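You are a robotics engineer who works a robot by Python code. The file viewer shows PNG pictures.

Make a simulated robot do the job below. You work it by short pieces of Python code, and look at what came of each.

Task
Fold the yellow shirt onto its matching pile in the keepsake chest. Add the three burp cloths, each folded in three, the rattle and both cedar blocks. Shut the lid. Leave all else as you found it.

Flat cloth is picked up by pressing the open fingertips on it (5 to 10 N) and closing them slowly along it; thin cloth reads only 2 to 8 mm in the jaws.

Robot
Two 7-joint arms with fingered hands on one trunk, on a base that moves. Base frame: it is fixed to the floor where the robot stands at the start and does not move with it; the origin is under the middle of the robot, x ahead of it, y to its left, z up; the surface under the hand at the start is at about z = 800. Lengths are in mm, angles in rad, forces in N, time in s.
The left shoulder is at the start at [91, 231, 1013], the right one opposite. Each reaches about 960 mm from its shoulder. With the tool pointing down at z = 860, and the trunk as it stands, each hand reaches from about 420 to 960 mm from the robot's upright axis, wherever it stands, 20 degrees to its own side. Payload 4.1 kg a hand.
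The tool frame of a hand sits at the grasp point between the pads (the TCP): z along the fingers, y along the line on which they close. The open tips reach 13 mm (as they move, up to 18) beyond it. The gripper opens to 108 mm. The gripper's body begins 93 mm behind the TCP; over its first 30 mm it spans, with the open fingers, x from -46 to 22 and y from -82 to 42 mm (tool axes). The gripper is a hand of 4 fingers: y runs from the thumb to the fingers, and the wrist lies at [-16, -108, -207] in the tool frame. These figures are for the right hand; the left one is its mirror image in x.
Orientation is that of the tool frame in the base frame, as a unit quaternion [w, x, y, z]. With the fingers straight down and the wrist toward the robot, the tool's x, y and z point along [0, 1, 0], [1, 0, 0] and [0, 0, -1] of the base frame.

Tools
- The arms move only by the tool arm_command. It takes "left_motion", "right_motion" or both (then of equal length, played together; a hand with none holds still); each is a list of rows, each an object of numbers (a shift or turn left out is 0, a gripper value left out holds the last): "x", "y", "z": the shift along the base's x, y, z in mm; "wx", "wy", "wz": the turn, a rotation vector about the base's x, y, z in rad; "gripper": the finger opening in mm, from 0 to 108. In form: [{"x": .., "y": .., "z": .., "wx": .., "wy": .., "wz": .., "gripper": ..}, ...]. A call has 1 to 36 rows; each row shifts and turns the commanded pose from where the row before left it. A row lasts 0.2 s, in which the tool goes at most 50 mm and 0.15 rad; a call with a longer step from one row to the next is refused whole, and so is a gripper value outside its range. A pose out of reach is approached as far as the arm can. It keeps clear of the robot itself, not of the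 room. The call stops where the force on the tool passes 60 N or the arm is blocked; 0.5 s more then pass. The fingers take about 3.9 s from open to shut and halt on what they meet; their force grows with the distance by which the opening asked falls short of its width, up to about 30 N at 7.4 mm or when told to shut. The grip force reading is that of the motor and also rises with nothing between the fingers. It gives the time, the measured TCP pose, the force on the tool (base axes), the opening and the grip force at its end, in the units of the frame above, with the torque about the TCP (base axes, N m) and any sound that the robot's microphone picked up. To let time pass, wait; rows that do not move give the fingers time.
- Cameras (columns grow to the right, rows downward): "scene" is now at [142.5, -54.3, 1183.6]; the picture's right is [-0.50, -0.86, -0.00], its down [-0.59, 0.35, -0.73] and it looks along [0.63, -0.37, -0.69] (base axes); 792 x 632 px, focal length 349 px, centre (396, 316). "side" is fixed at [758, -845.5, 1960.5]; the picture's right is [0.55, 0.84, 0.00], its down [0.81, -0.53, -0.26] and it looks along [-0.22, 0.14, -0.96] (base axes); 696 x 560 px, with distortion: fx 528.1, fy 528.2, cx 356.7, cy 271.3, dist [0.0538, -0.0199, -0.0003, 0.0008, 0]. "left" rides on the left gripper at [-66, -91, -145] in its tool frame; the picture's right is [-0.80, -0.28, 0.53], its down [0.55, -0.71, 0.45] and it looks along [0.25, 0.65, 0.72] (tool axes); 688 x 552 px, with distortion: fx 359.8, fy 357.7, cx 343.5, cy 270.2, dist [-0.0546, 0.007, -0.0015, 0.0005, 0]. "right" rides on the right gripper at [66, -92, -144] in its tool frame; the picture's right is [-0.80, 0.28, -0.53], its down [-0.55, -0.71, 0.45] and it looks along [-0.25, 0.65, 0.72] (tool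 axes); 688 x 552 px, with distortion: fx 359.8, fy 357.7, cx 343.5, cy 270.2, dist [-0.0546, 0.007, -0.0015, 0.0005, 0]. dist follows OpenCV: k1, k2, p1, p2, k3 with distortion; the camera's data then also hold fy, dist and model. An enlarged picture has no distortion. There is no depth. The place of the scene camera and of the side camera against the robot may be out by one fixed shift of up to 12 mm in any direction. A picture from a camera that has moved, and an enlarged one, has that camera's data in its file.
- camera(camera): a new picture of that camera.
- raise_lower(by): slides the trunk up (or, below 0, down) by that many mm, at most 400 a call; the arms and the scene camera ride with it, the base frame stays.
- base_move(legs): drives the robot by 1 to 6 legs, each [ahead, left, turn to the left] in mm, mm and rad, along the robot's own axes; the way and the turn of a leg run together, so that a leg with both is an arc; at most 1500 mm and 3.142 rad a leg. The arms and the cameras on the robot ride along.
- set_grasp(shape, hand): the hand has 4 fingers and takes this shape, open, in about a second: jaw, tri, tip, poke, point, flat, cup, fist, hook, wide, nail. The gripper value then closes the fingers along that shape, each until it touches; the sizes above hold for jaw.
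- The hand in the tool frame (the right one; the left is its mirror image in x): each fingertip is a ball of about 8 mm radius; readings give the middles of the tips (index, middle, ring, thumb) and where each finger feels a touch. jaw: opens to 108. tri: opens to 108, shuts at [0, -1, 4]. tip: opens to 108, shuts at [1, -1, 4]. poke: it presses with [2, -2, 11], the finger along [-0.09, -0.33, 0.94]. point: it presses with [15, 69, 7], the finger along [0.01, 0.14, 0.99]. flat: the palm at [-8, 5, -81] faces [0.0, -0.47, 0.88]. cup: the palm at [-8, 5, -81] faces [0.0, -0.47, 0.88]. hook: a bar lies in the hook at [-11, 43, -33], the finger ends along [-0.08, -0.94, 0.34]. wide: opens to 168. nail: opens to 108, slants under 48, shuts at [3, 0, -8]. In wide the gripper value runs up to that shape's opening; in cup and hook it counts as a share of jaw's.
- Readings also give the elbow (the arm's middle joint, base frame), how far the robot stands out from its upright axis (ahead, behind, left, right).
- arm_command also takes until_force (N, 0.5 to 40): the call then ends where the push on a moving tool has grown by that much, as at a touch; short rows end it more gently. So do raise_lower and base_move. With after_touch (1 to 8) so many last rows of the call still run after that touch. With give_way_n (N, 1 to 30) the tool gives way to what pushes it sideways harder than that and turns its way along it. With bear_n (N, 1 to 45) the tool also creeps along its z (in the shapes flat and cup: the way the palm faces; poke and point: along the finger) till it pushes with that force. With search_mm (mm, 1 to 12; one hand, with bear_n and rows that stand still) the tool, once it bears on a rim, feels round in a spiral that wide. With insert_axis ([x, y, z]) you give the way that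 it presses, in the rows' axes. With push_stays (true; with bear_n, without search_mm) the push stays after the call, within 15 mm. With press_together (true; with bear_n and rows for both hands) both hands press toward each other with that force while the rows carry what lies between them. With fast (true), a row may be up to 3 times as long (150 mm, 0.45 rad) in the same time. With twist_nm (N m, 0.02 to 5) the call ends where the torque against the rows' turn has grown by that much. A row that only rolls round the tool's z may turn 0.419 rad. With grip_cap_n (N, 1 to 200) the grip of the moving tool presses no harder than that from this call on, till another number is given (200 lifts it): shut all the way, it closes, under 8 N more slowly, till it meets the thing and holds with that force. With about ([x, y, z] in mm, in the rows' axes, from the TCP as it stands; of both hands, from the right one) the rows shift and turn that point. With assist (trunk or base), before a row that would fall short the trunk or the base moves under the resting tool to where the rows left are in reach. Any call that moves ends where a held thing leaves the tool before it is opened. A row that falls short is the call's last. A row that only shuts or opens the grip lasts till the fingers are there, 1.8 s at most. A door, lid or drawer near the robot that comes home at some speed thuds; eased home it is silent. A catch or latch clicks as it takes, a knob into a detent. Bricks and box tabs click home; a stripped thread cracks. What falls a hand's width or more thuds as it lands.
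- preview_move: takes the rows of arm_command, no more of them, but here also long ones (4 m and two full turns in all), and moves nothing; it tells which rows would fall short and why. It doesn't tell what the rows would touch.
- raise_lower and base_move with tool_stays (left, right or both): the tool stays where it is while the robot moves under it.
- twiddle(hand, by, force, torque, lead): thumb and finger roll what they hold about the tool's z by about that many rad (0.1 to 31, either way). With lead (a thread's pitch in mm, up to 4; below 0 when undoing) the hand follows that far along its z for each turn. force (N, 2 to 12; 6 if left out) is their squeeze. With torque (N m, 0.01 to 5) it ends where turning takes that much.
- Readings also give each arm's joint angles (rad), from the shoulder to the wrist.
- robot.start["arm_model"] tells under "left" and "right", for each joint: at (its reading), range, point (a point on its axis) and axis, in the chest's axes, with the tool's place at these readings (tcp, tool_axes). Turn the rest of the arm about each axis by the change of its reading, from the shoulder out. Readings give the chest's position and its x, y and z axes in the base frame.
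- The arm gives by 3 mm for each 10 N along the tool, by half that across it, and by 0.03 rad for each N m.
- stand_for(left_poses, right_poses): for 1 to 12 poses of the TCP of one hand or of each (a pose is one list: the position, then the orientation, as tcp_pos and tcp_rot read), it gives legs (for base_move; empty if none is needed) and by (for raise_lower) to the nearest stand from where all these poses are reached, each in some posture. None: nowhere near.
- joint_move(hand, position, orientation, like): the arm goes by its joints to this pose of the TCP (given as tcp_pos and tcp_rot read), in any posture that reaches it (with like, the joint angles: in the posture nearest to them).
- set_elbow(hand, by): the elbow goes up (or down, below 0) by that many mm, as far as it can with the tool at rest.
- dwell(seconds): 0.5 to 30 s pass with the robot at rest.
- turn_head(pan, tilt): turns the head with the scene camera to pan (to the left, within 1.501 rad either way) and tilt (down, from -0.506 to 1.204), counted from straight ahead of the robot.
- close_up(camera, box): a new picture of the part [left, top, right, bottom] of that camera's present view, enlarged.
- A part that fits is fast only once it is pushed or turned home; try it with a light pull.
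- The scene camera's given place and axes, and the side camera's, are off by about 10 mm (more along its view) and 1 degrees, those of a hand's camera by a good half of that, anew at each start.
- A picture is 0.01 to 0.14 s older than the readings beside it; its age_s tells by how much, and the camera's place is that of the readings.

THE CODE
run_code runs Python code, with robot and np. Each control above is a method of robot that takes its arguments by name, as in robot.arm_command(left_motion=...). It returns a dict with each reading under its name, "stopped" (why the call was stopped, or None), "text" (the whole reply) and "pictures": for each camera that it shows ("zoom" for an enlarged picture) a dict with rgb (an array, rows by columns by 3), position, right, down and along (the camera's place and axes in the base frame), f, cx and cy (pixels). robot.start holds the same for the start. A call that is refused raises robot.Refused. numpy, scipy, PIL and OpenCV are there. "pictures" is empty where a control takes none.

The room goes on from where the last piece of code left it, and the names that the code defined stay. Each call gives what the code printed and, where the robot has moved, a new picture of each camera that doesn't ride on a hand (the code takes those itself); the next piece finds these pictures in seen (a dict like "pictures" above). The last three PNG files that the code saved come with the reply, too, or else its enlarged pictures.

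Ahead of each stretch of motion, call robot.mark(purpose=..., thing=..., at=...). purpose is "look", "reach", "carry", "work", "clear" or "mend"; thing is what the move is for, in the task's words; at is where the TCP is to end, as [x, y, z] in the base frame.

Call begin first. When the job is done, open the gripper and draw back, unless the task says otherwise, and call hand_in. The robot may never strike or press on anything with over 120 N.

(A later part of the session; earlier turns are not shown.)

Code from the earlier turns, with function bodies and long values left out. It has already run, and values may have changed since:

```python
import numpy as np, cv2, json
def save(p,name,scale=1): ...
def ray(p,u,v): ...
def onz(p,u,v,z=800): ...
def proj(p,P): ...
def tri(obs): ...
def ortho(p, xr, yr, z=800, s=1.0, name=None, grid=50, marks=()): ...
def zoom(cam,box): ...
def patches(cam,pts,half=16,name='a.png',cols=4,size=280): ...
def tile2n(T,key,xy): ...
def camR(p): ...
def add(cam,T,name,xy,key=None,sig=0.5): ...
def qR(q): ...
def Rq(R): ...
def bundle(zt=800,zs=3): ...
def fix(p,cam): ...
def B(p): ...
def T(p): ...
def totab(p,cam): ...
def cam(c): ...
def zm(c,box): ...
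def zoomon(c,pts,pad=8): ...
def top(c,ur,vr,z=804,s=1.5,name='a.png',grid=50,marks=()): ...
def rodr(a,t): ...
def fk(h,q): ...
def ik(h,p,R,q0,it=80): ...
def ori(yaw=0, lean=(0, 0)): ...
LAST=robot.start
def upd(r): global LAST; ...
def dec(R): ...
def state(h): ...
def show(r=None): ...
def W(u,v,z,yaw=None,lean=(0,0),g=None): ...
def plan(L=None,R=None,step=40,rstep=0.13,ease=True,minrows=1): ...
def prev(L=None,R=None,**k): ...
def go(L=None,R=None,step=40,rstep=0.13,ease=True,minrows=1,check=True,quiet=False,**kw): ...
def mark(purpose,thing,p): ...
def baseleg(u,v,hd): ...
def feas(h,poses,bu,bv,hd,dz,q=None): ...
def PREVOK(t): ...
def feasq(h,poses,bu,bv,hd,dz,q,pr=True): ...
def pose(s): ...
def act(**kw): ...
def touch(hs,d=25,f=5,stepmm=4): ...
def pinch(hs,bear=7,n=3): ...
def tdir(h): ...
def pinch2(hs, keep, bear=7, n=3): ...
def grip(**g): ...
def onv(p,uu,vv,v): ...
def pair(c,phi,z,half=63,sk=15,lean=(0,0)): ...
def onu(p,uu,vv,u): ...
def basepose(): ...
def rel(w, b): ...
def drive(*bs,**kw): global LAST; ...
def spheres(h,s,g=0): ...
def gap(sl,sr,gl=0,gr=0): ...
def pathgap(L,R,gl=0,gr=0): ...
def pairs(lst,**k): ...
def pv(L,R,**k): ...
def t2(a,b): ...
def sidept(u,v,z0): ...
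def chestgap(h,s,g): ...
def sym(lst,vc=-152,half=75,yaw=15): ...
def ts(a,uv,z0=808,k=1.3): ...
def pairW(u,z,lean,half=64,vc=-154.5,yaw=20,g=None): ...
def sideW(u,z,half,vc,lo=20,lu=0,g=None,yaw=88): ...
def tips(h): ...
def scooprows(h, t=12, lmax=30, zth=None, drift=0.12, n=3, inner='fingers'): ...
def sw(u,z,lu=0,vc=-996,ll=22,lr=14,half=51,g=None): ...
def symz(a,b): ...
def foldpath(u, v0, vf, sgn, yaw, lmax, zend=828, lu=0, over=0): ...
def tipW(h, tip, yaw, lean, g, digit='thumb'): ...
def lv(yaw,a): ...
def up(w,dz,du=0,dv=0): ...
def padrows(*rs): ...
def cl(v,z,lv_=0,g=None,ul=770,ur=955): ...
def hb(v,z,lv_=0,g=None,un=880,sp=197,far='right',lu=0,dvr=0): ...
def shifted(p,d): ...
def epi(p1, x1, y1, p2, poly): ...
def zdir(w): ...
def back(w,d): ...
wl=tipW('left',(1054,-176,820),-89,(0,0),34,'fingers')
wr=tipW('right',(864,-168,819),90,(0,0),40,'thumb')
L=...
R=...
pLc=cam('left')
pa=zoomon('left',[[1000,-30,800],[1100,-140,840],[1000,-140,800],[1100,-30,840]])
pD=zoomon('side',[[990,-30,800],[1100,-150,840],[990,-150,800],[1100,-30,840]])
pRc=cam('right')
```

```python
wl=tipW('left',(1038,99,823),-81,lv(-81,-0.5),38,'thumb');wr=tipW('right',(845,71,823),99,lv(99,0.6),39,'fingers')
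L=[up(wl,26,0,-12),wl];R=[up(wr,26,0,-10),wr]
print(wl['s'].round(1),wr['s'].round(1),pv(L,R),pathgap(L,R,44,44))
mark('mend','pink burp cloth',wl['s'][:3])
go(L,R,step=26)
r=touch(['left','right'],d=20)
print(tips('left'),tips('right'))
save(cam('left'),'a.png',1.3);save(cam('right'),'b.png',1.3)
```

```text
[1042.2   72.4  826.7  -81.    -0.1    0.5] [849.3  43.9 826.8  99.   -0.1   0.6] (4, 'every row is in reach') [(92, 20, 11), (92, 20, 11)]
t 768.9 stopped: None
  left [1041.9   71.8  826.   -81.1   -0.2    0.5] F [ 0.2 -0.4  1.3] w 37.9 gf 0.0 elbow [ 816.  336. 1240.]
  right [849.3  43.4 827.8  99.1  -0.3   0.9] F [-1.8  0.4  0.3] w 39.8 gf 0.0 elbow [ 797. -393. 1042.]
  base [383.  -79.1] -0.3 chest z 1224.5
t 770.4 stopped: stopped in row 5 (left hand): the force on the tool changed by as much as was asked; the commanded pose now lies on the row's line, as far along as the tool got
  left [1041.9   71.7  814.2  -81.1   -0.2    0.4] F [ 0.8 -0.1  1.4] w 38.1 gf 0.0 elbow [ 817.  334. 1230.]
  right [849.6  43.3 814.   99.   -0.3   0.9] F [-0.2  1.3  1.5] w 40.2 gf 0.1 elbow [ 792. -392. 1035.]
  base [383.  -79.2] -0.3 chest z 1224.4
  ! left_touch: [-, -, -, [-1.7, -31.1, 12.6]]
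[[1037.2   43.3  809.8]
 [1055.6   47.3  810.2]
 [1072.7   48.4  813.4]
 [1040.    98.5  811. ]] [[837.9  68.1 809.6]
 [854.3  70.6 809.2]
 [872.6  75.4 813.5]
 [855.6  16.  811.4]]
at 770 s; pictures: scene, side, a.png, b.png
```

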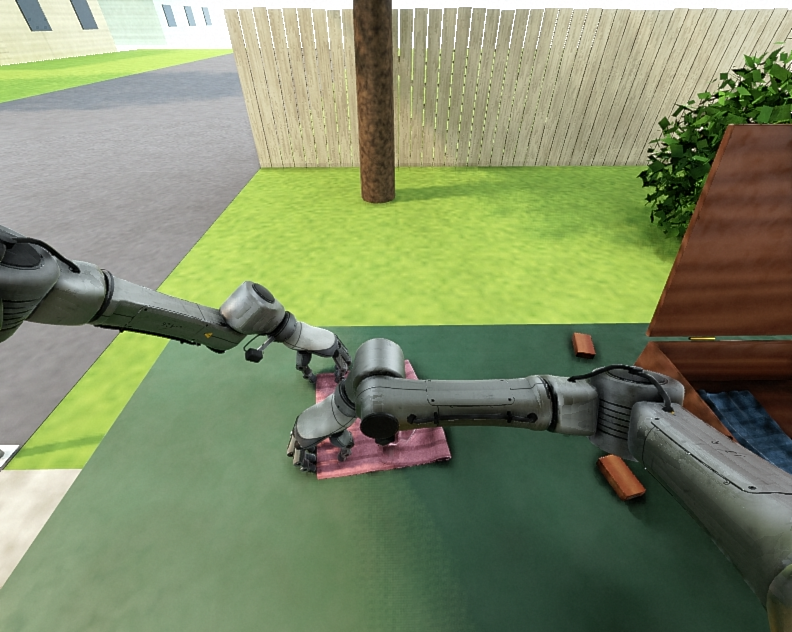

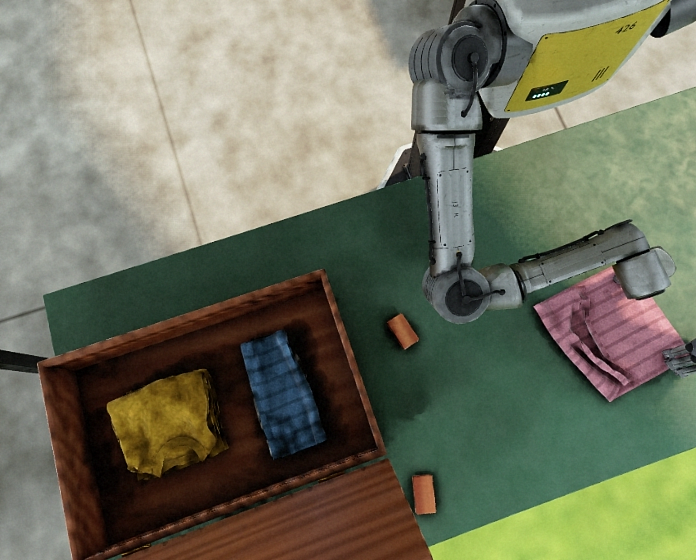

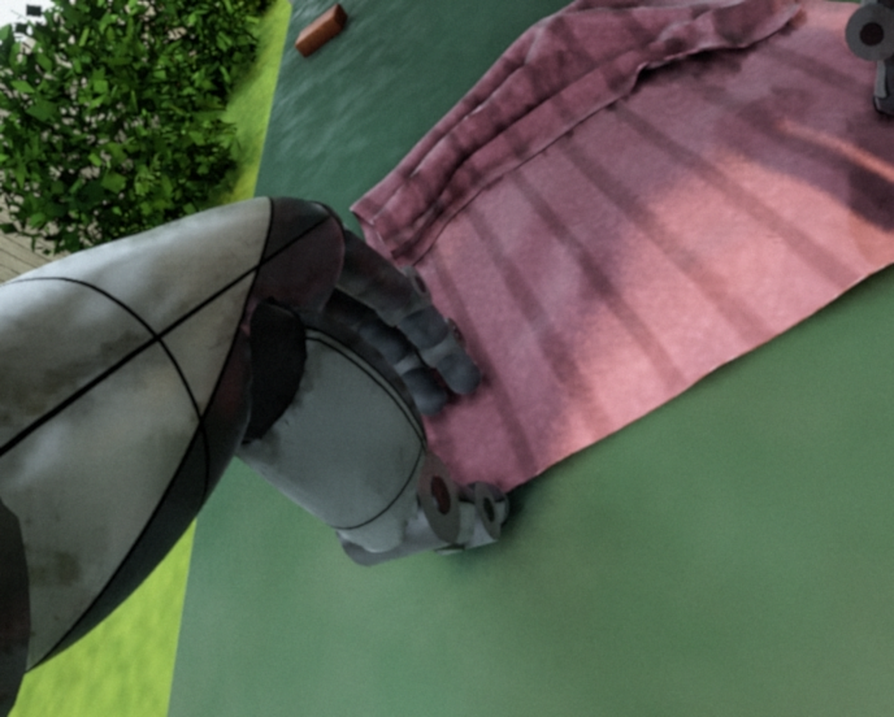

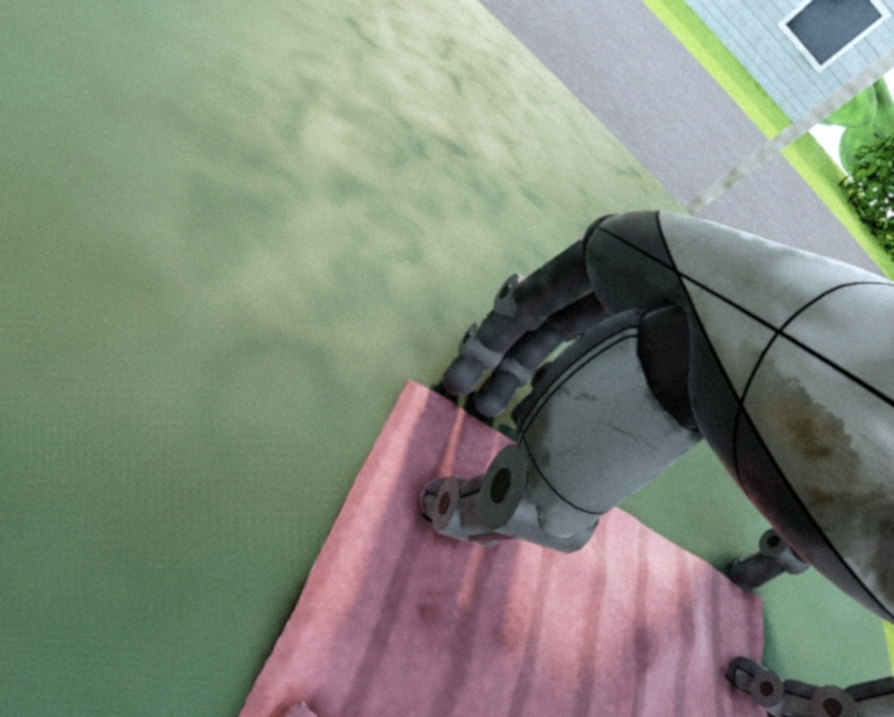

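```python
r=pinch2(['left','right'],{'left':0.6,'right':-0.7},bear=8)
sl,sr=state('left'),state('right');print(sl.round(1),sr.round(1),np.linalg.norm(sl[:2]-sr[:2]))
go([W(sl[0]+1,sl[1]-22,858,-82,(0,0))],[W(sr[0]+4,sr[1]-20,858,98,(0,0))],step=12)
save(cam('left'),'a.png',1.3);save(cam('right'),'b.png',1.3)
p=top('side',(800,1120),(-200,140),803,3.0,'c.png')
print(LAST['left_fingertips'],LAST['right_fingertips'])
```

```text
t 773.3 stopped: None
  left [1044.8   60.8  815.1  -81.1   -0.3    0.4] F [0.2 1.2 8.5] w 0.0 gf 20.4 elbow [ 821.  326. 1229.]
  right [851.1  30.6 814.2  99.1  -0.6   0.7] F [0.2 1.3 7.9] w 0.0 gf 20.6 elbow [ 790. -404. 1037.]
  base [382.9 -79.2] -0.3 chest z 1224.5
  ! left_touch: [-, -, -, [-4.2, -15.6, 13.4]]
  ! right_touch: [-, [-14.7, 2.4, 14.0], -, -]
left [[-9.7, 2.0, 3.9], [9.1, 1.9, 5.5], [26.1, 0.6, 0.0], [0.4, -10.8, 4.8]] [None, None, None, [-4.2, -15.6, 13.4]]
right [[9.1, 3.9, 4.0], [-9.4, 3.5, 6.0], [-27.7, 0.2, 0.4], [0.9, -12.2, 4.3]] [None, [-14.7, 2.4, 14.0], None, None]
[1044.8   60.8  815.1  -81.1   -0.3    0.4] [851.1  30.6 814.2  99.1  -0.6   0.7] 196.01278019557807
t 775.2 stopped: None
  left [1045.4   38.1  855.2  -81.6   -0.1    0.1] F [ 0.2 -1.7  1.1] w 0.0 gf 20.1 elbow [ 826.  316. 1264.]
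  right [855.3  10.1 853.8  98.    0.4   0.3] F [-1.3  0.4 -0.4] w 0.0 gf 19.7 elbow [ 796. -427. 1058.]
  base [383.  -79.1] -0.3 chest z 1224.5
[[-11.1, 0.1, 5.1], [10.2, 2.3, 5.0], [26.1, 0.6, 0.0], [-0.6, -10.0, 4.7]] [[8.2, 3.5, 3.7], [-8.4, 4.7, 5.9], [-27.7, 0.2, 0.4], [1.4, -11.0, 4.2]]
at 776 s; pictures: scene, side, a.png, b.png, c.png
```

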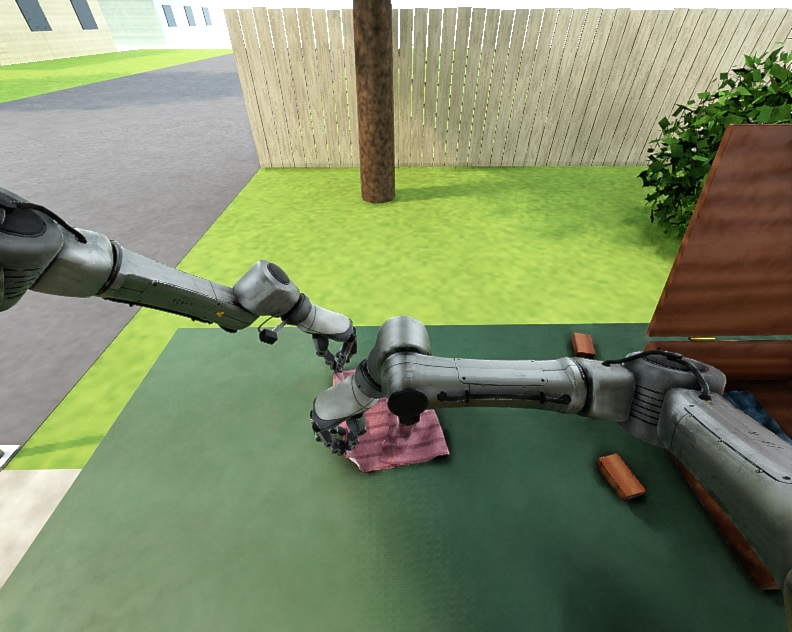

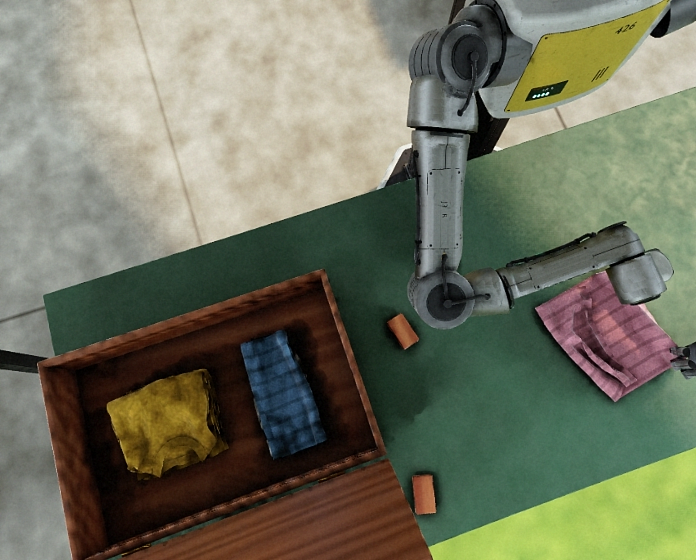

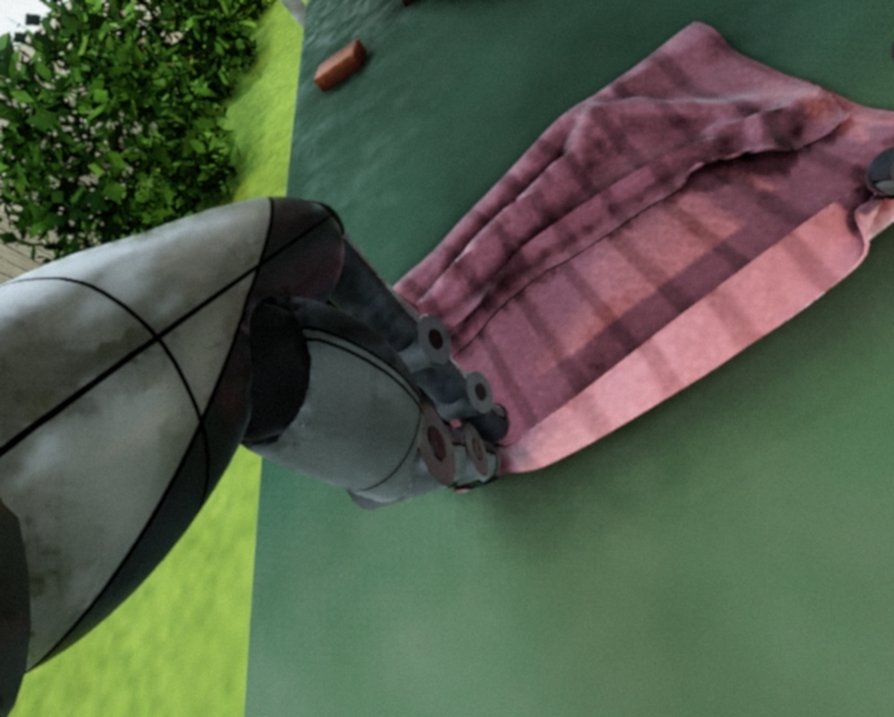

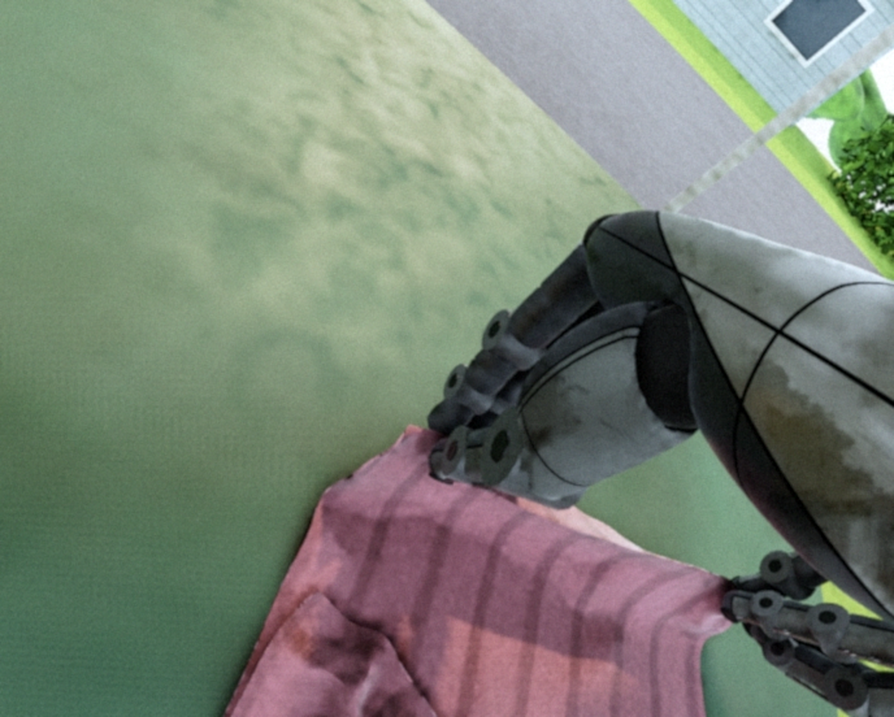

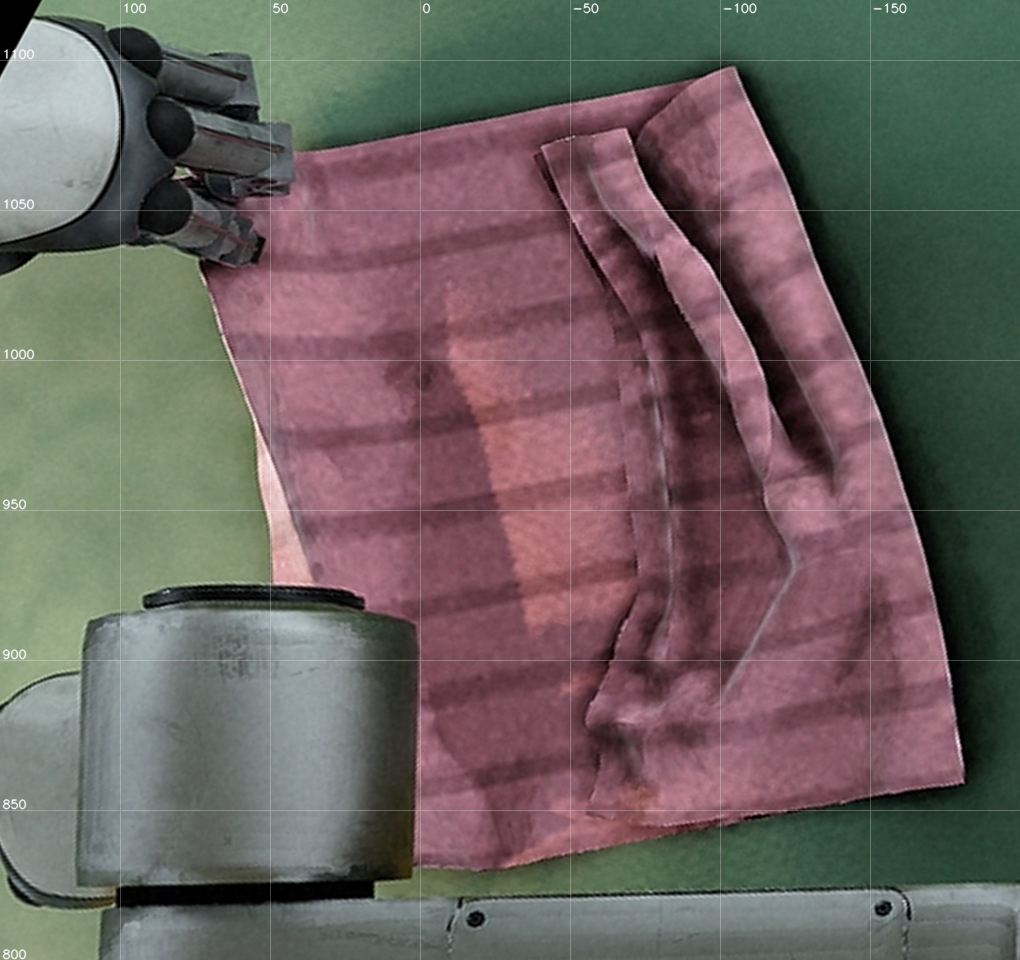

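```python
L=[W(1050,-30,930,-84,(0,0)),W(1054,-90,1040,-87,(0,0)),W(1056,-125,1140,-89,(0,0)),W(1056,-185,1205,-90,(0,0))]
R=[W(864,-52,930,96,(0,0)),W(868,-102,1040,93,(0,0)),W(869,-128,1140,91,(0,0)),W(869,-185,1205,90,(0,0))]
print(pv(L,R,step=24),pathgap(L,R))
mark('mend','pink burp cloth',[869,-185,1205])
go(L,R,step=22)
pRc=cam('right');save(pRc,'b.png',1.4);pLc=cam('left');save(pLc,'a.png',1.4)
PK=zoomon('scene',[[830,-260,790],[1100,-110,790],[830,-110,1000],[1100,-260,1000]]);save(PK,'c.png',1.3)
```

```text
(19, 'every row is in reach') [(90, 20, 11), (89, 20, 11), (88, 20, 11), (88, 20, 11)]
t 781.3 stopped: None
  left [1055.7 -184.3 1204.1  -90.2    0.2    0. ] F [ 0.3 -1.4  0.3] w 0.0 gf 19.9 elbow [ 810.  143. 1444.]
  right [ 868.7 -184.8 1205.    89.9   -0.1   -0.1] F [ 0.2 -1.   0. ] w 0.0 gf 19.9 elbow [ 747. -582. 1285.]
  base [383.  -79.2] -0.3 chest z 1224.7
at 783 s; pictures: scene, side, b.png, a.png, c.png
```

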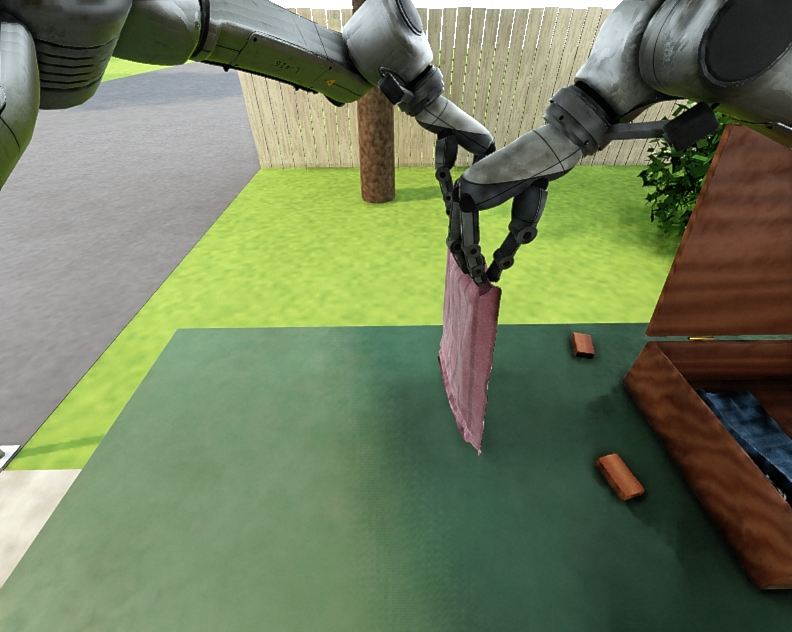

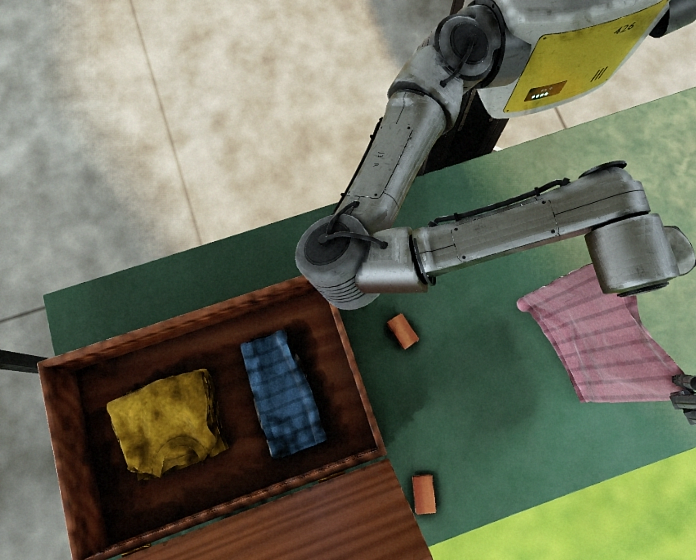

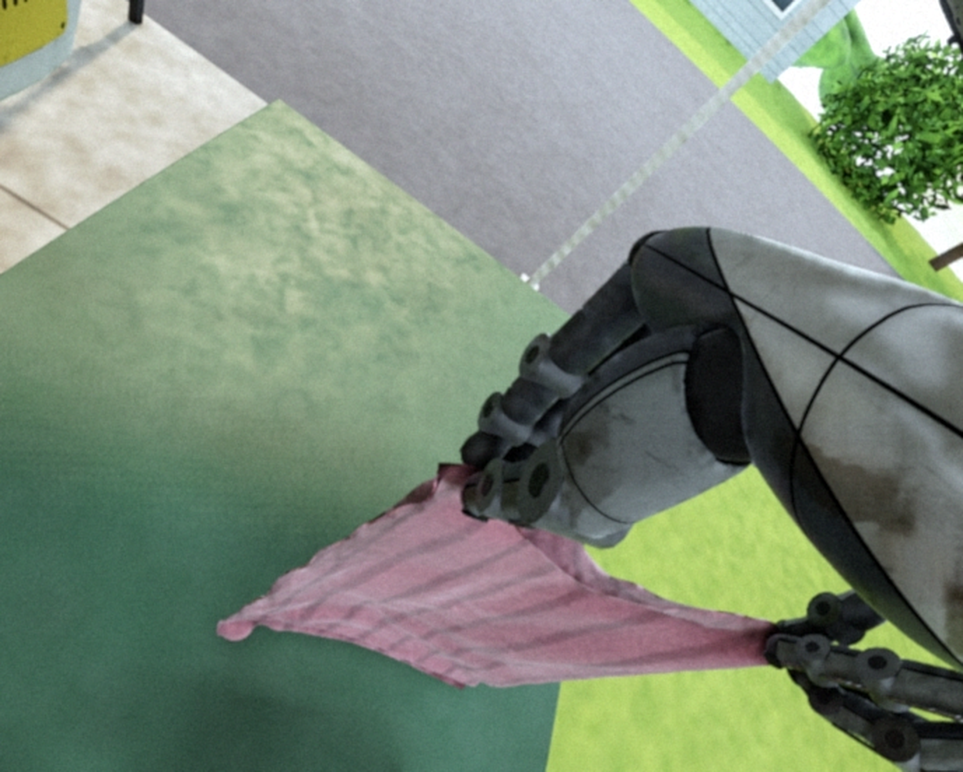

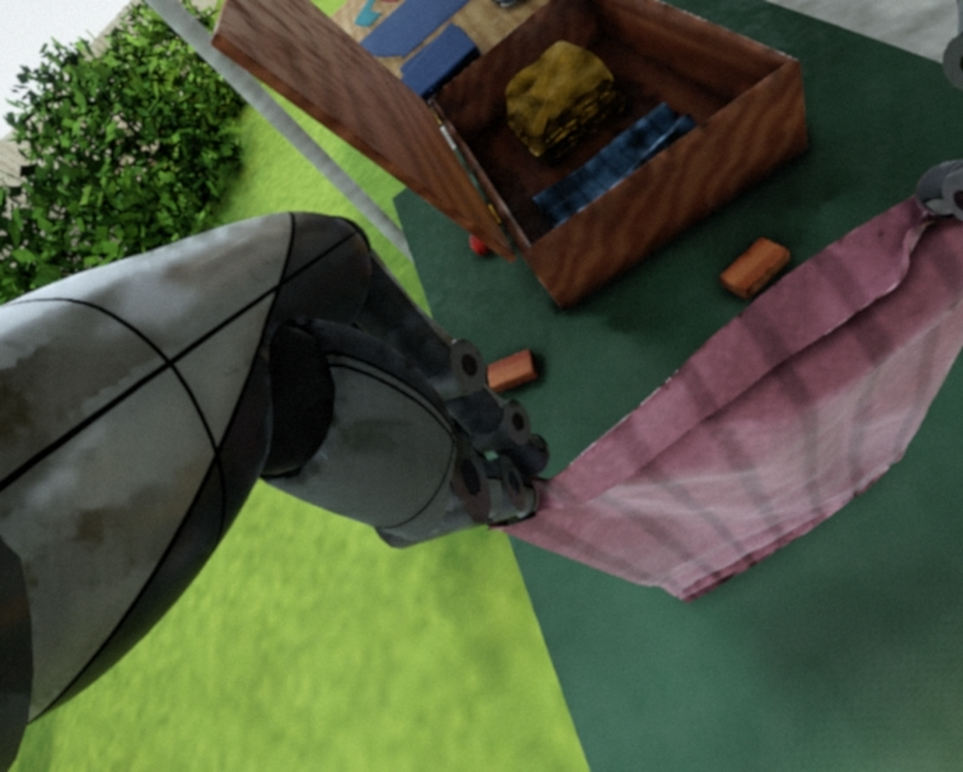

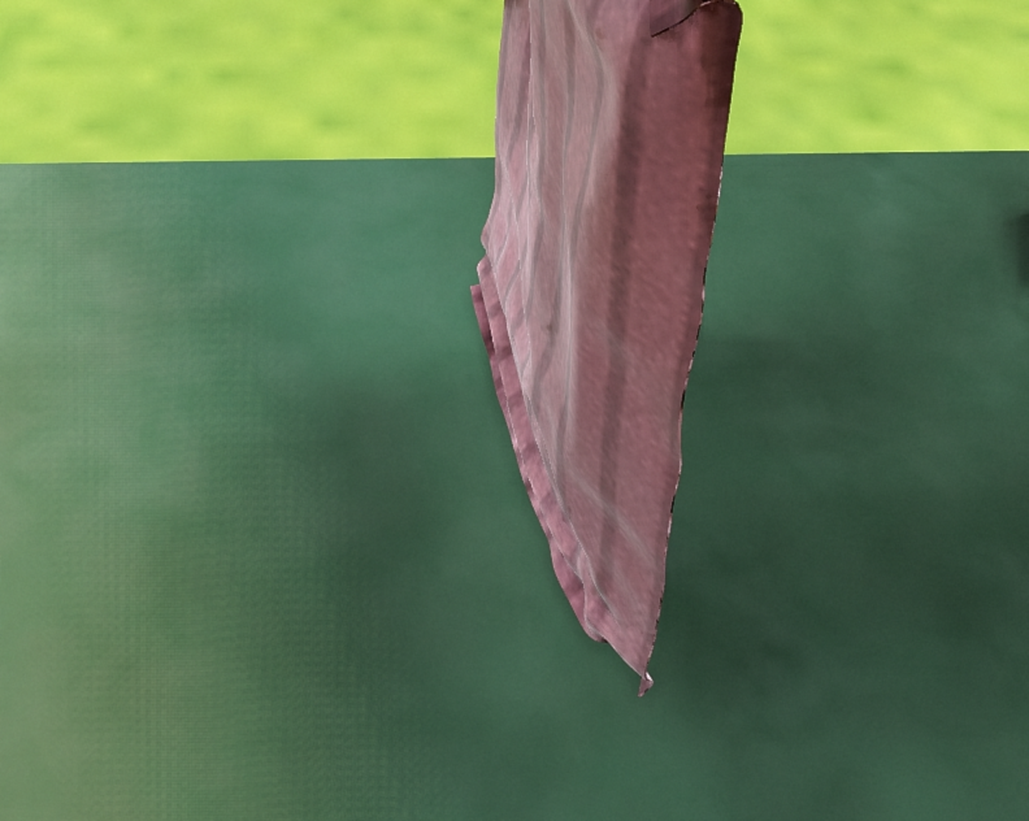

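```python
pts=[(-152,1170,0),(-105,1142,0),(-50,1100,1),(55,1000,3),(182,864,5)]
L=[W(1056,v,z,-90,(0,l)) for v,z,l in pts];R=[W(868,v,z,90,(0,l)) for v,z,l in pts]
print(pv(L,R,step=25),pathgap(L,R))
print(feasq('right',R,*basepose(),239,np.array(LAST['right_joint angles']),False),feasq('left',L,*basepose(),239,np.array(LAST['left_joint angles']),False))
mark('work','pink burp cloth',[868,182,864])
go(L,R,step=25)
p=top('scene',(800,1200),(-260,280),804,2.0,'a.png')
p=top('side',(800,1200),(-260,280),804,2.0,'b.png')
save(cam('left'),'c.png',1.3)
```

```text
(22, 'every row is in reach') [(89, 20, 11), (89, 20, 11), (89, 20, 11), (89, 20, 11), (89, 20, 11)]
[0.31, 0.3, 0.32, 0.5, 0.51] [0.86, 0.88, 0.94, 0.95, 0.86]
t 789.0 stopped: None
  left [1055.8  181.6  863.9  -90.1   -0.2    4.8] F [ 1.4 -1.1  0.7] w 0.0 gf 19.8 elbow [ 787.  382. 1238.]
  right [868.2 182.2 863.2  90.2  -0.3   4.7] F [-1.2  1.3  0.6] w 0.0 gf 20.0 elbow [ 826. -249. 1096.]
  base [383.  -79.1] -0.3 chest z 1223.9
at 791 s; pictures: scene, side, a.png, b.png, c.png
```

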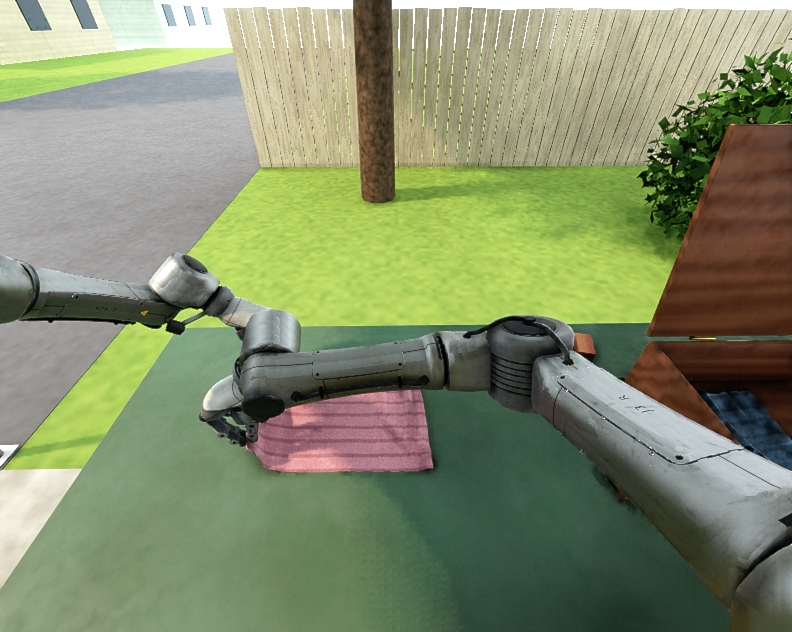

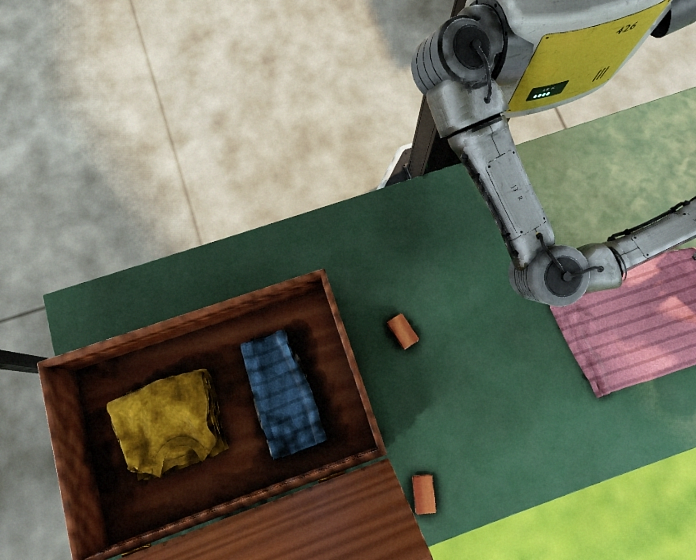

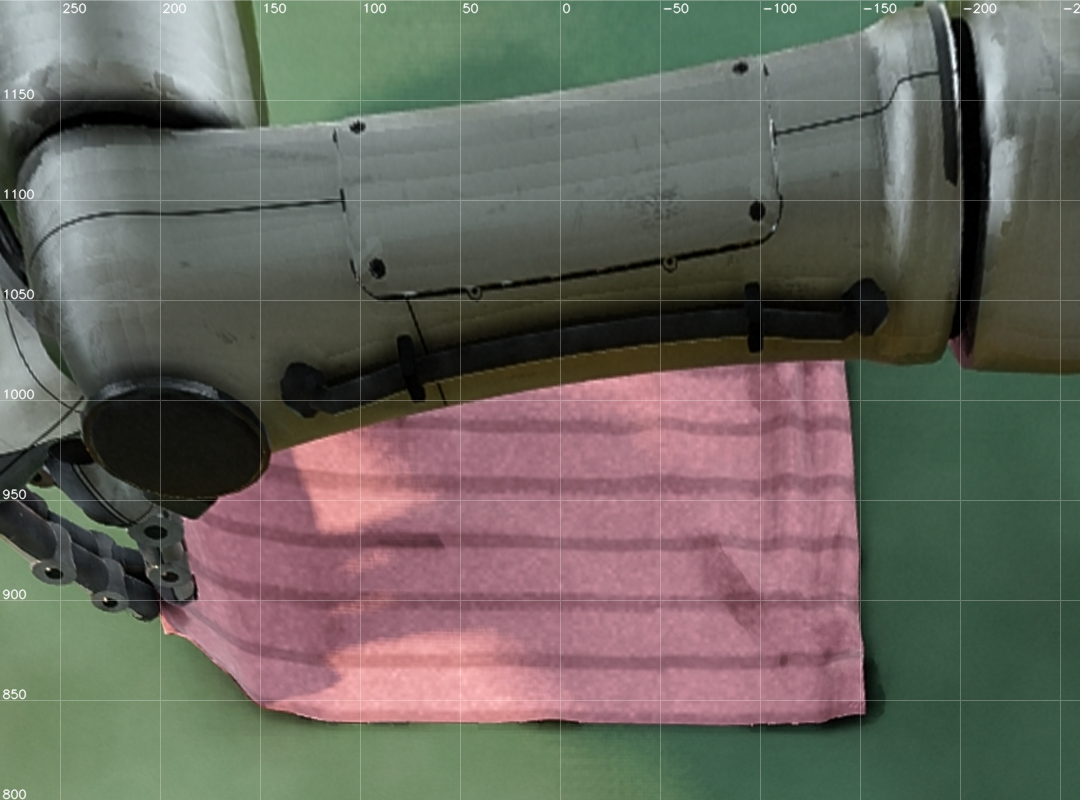

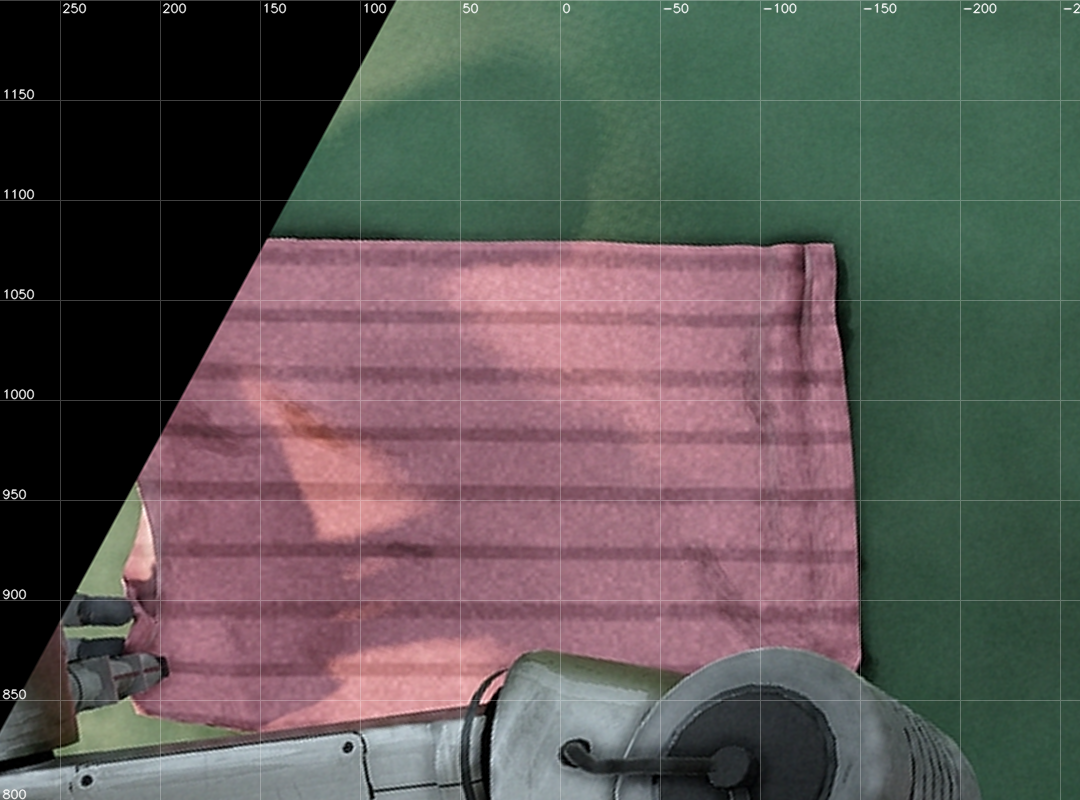

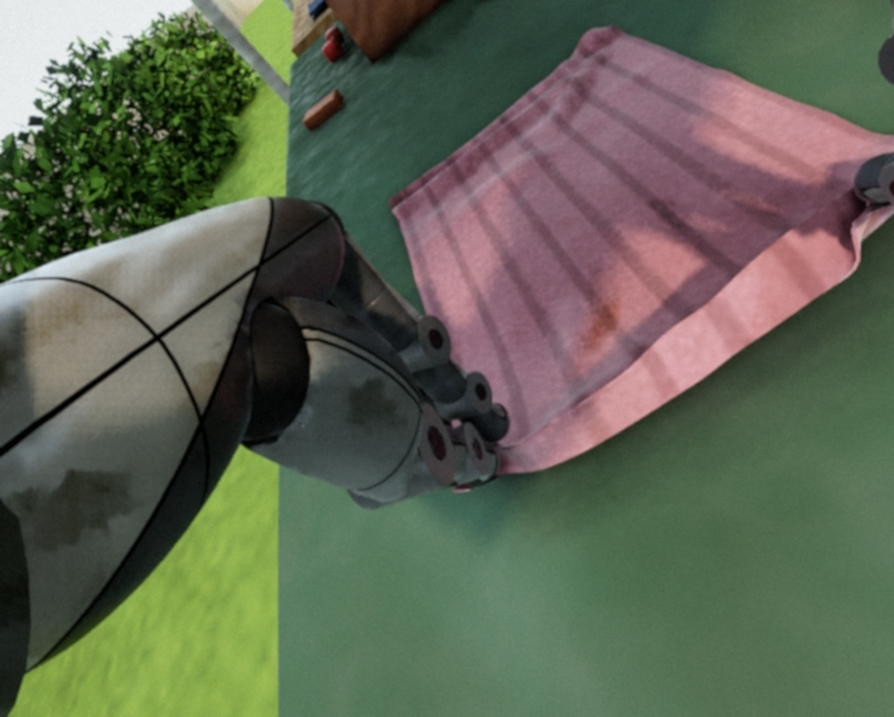

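```python
L=foldpath(1055,197,113,-1,-90,14,zend=828)[1:];R=foldpath(866,197,113,-1,90,14,zend=828)[1:]
print([w['s'].round() for w in R],pv(L,R,step=18),pathgap(L,R))
mark('work','pink burp cloth',R[-1]['s'][:3])
go(L,R,step=18)
p=top('side',(800,1120),(-180,160),808,3.0,'a.png')
p=top('scene',(800,1120),(-180,160),808,3.0,'b.png')
save(cam('left'),'c.png',1.3)
```

```text
[array([866., 153., 882.,  90.,   0.,  -4.]), array([866., 106., 891.,  90.,   0.,  -8.]), array([866.,  57., 869.,  90.,   0., -11.]), array([866.,  33., 828.,  90.,   0., -14.])] (12, 'every row is in reach') [(89, 20, 11), (90, 20, 11), (90, 20, 11), (90, 20, 11)]
t 796.5 stopped: None
  left [1054.9   33.5  828.9  -89.9   -0.1  -13.8] F [ 0.2 -0.7 -0.1] w 0.0 gf 20.0 elbow [ 849.  253. 1257.]
  right [866.1  32.4 828.6  89.8   0.1 -13.8] F [-1.7  1.   0.3] w 0.0 gf 20.0 elbow [ 773. -448. 1034.]
  base [383.  -79.2] -0.3 chest z 1224.8
at 798 s; pictures: scene, side, a.png, b.png, c.png
```

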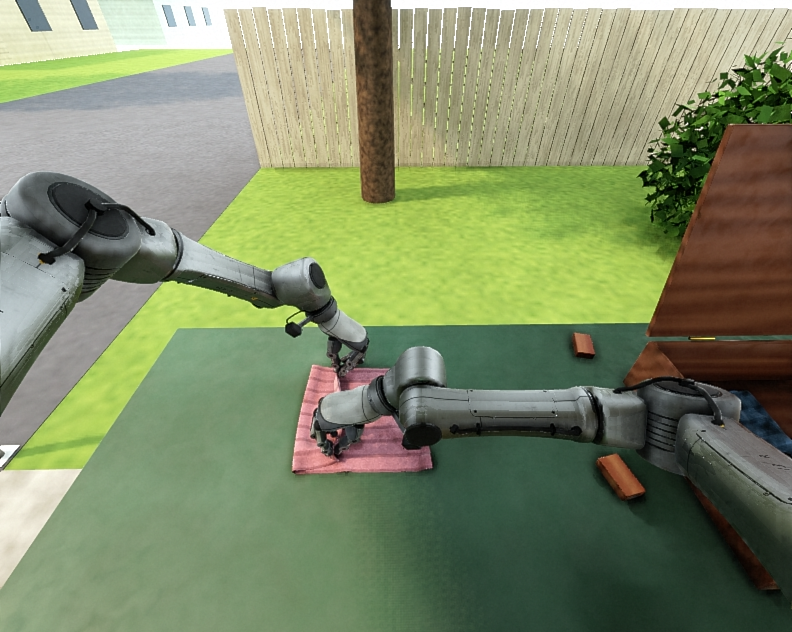

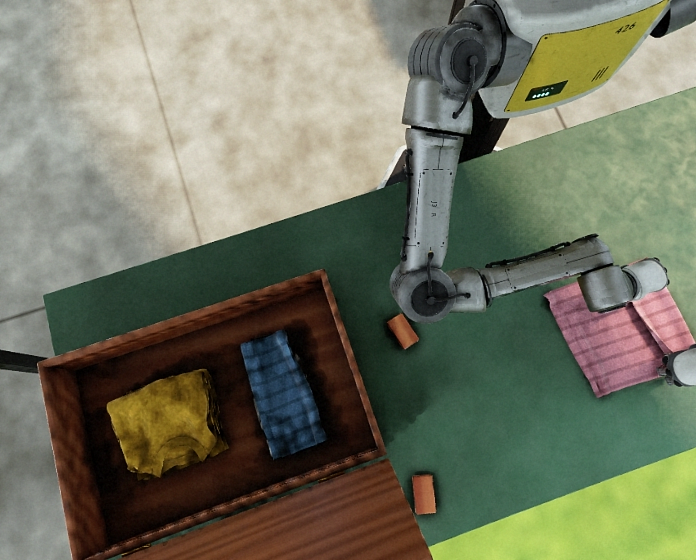

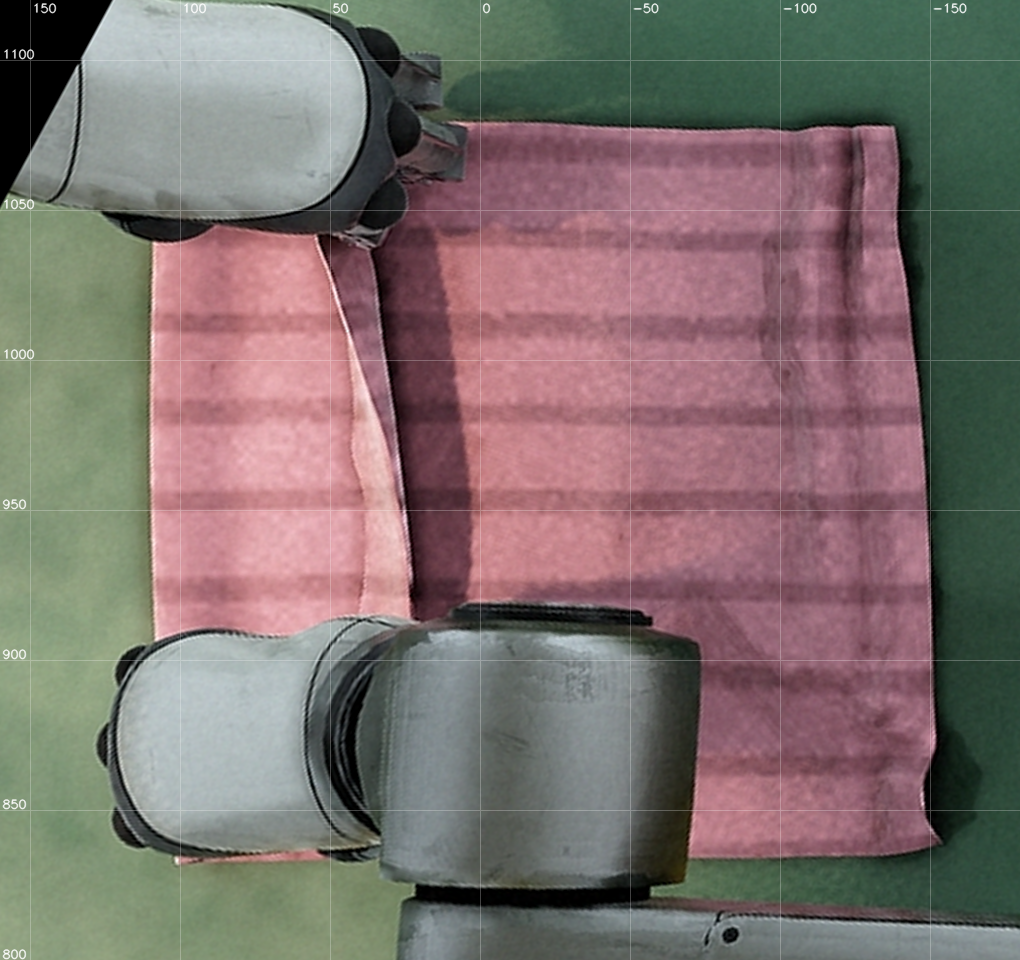

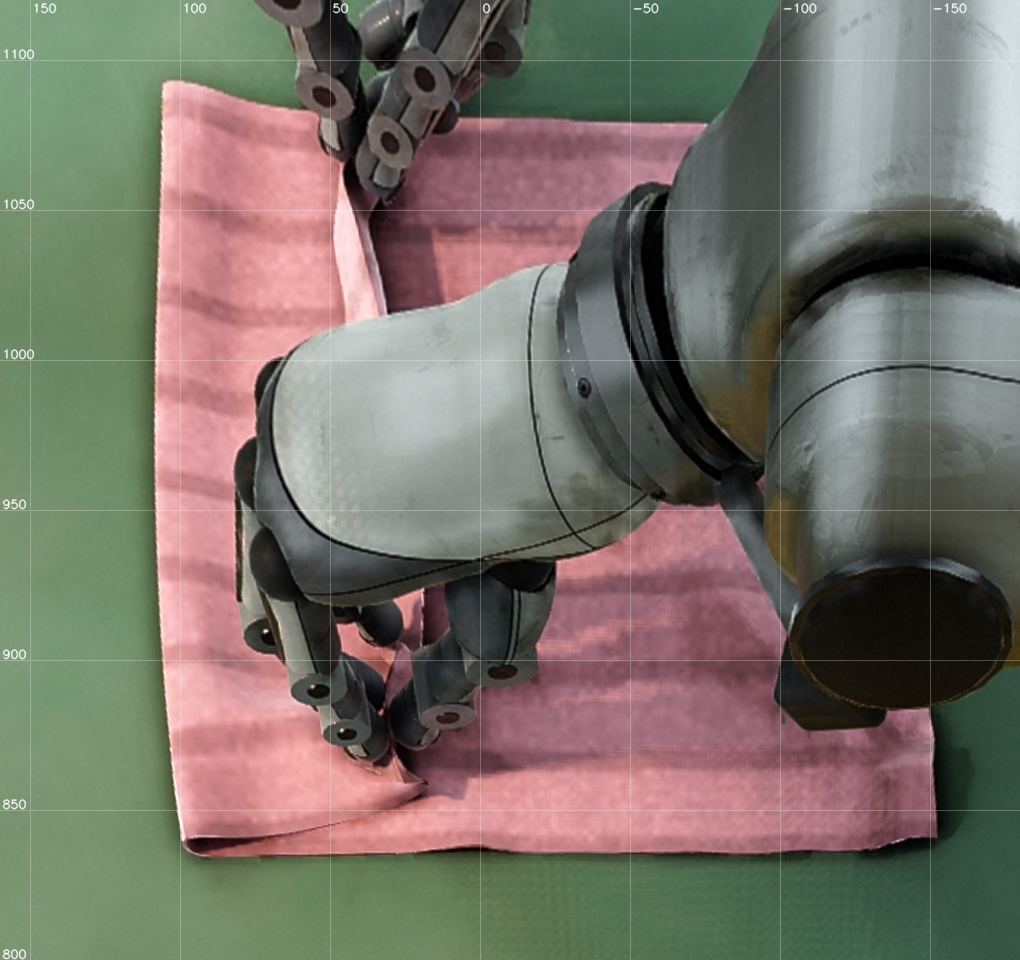

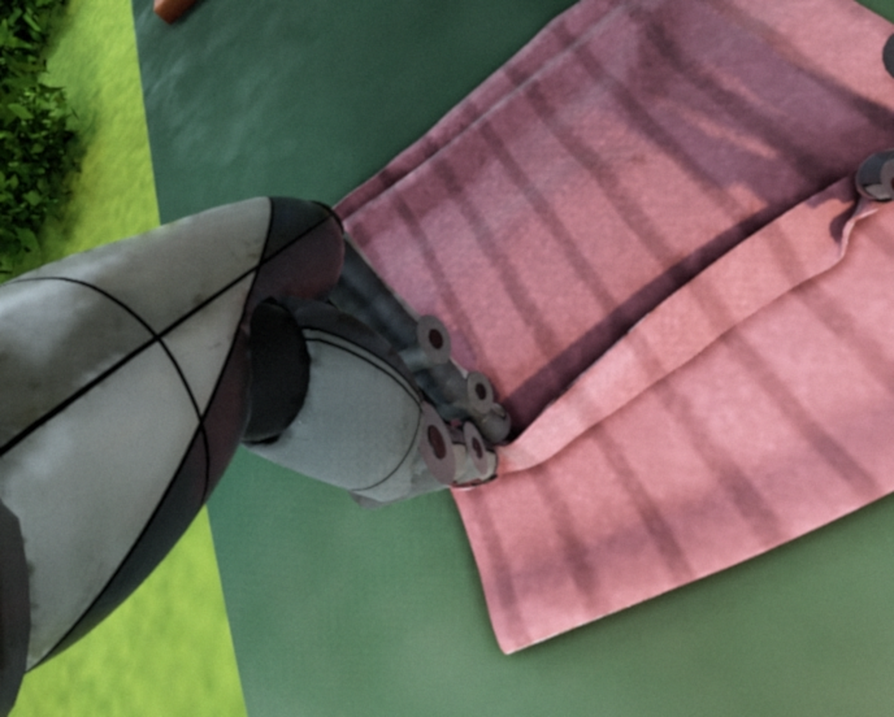

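```python
mark('work','pink burp cloth',[866,-85,862])
wl=tipW('left',(1054,66,820),-90,(0,0),38,'thumb');wr=tipW('right',(864,60,820),90,(0,0),36,'fingers')
go([wl],[wr],minrows=7,quiet=True)
L=[tipW('left',(1054,v,z),-90,(0,7),38,'thumb') for v,z in ((48,818.5),(18,818.5),(-10,819))]+[W(1055,-85,860,-89,(0,2),g=40)]
R=[tipW('right',(864,v,z),90,(0,7),36,'fingers') for v,z in ((42,818.5),(12,818.5),(-16,819))]+[W(866,-90,860,90,(0,2),g=40)]
go(L,R,step=14)
p=top('side',(800,1120),(-180,160),808,3.0,'a.png')
p=top('scene',(800,1120),(-180,160),808,3.0,'b.png')
save(cam('left'),'c.png',1.3)
```

```text
t 802.4 stopped: None
  left [1056.   -86.   860.   -88.9   -0.1    2.4] F [-0.7 -0.1  0.1] w 39.5 gf 0.0 elbow [ 853.  238. 1226.]
  right [866.2 -90.5 860.1  90.4  -0.4   2.1] F [-1.3  0.6  0.2] w 39.2 gf 0.0 elbow [ 775. -516. 1108.]
  base [383.  -79.1] -0.3 chest z 1224.7
at 802 s; pictures: scene, side, a.png, b.png, c.png
```

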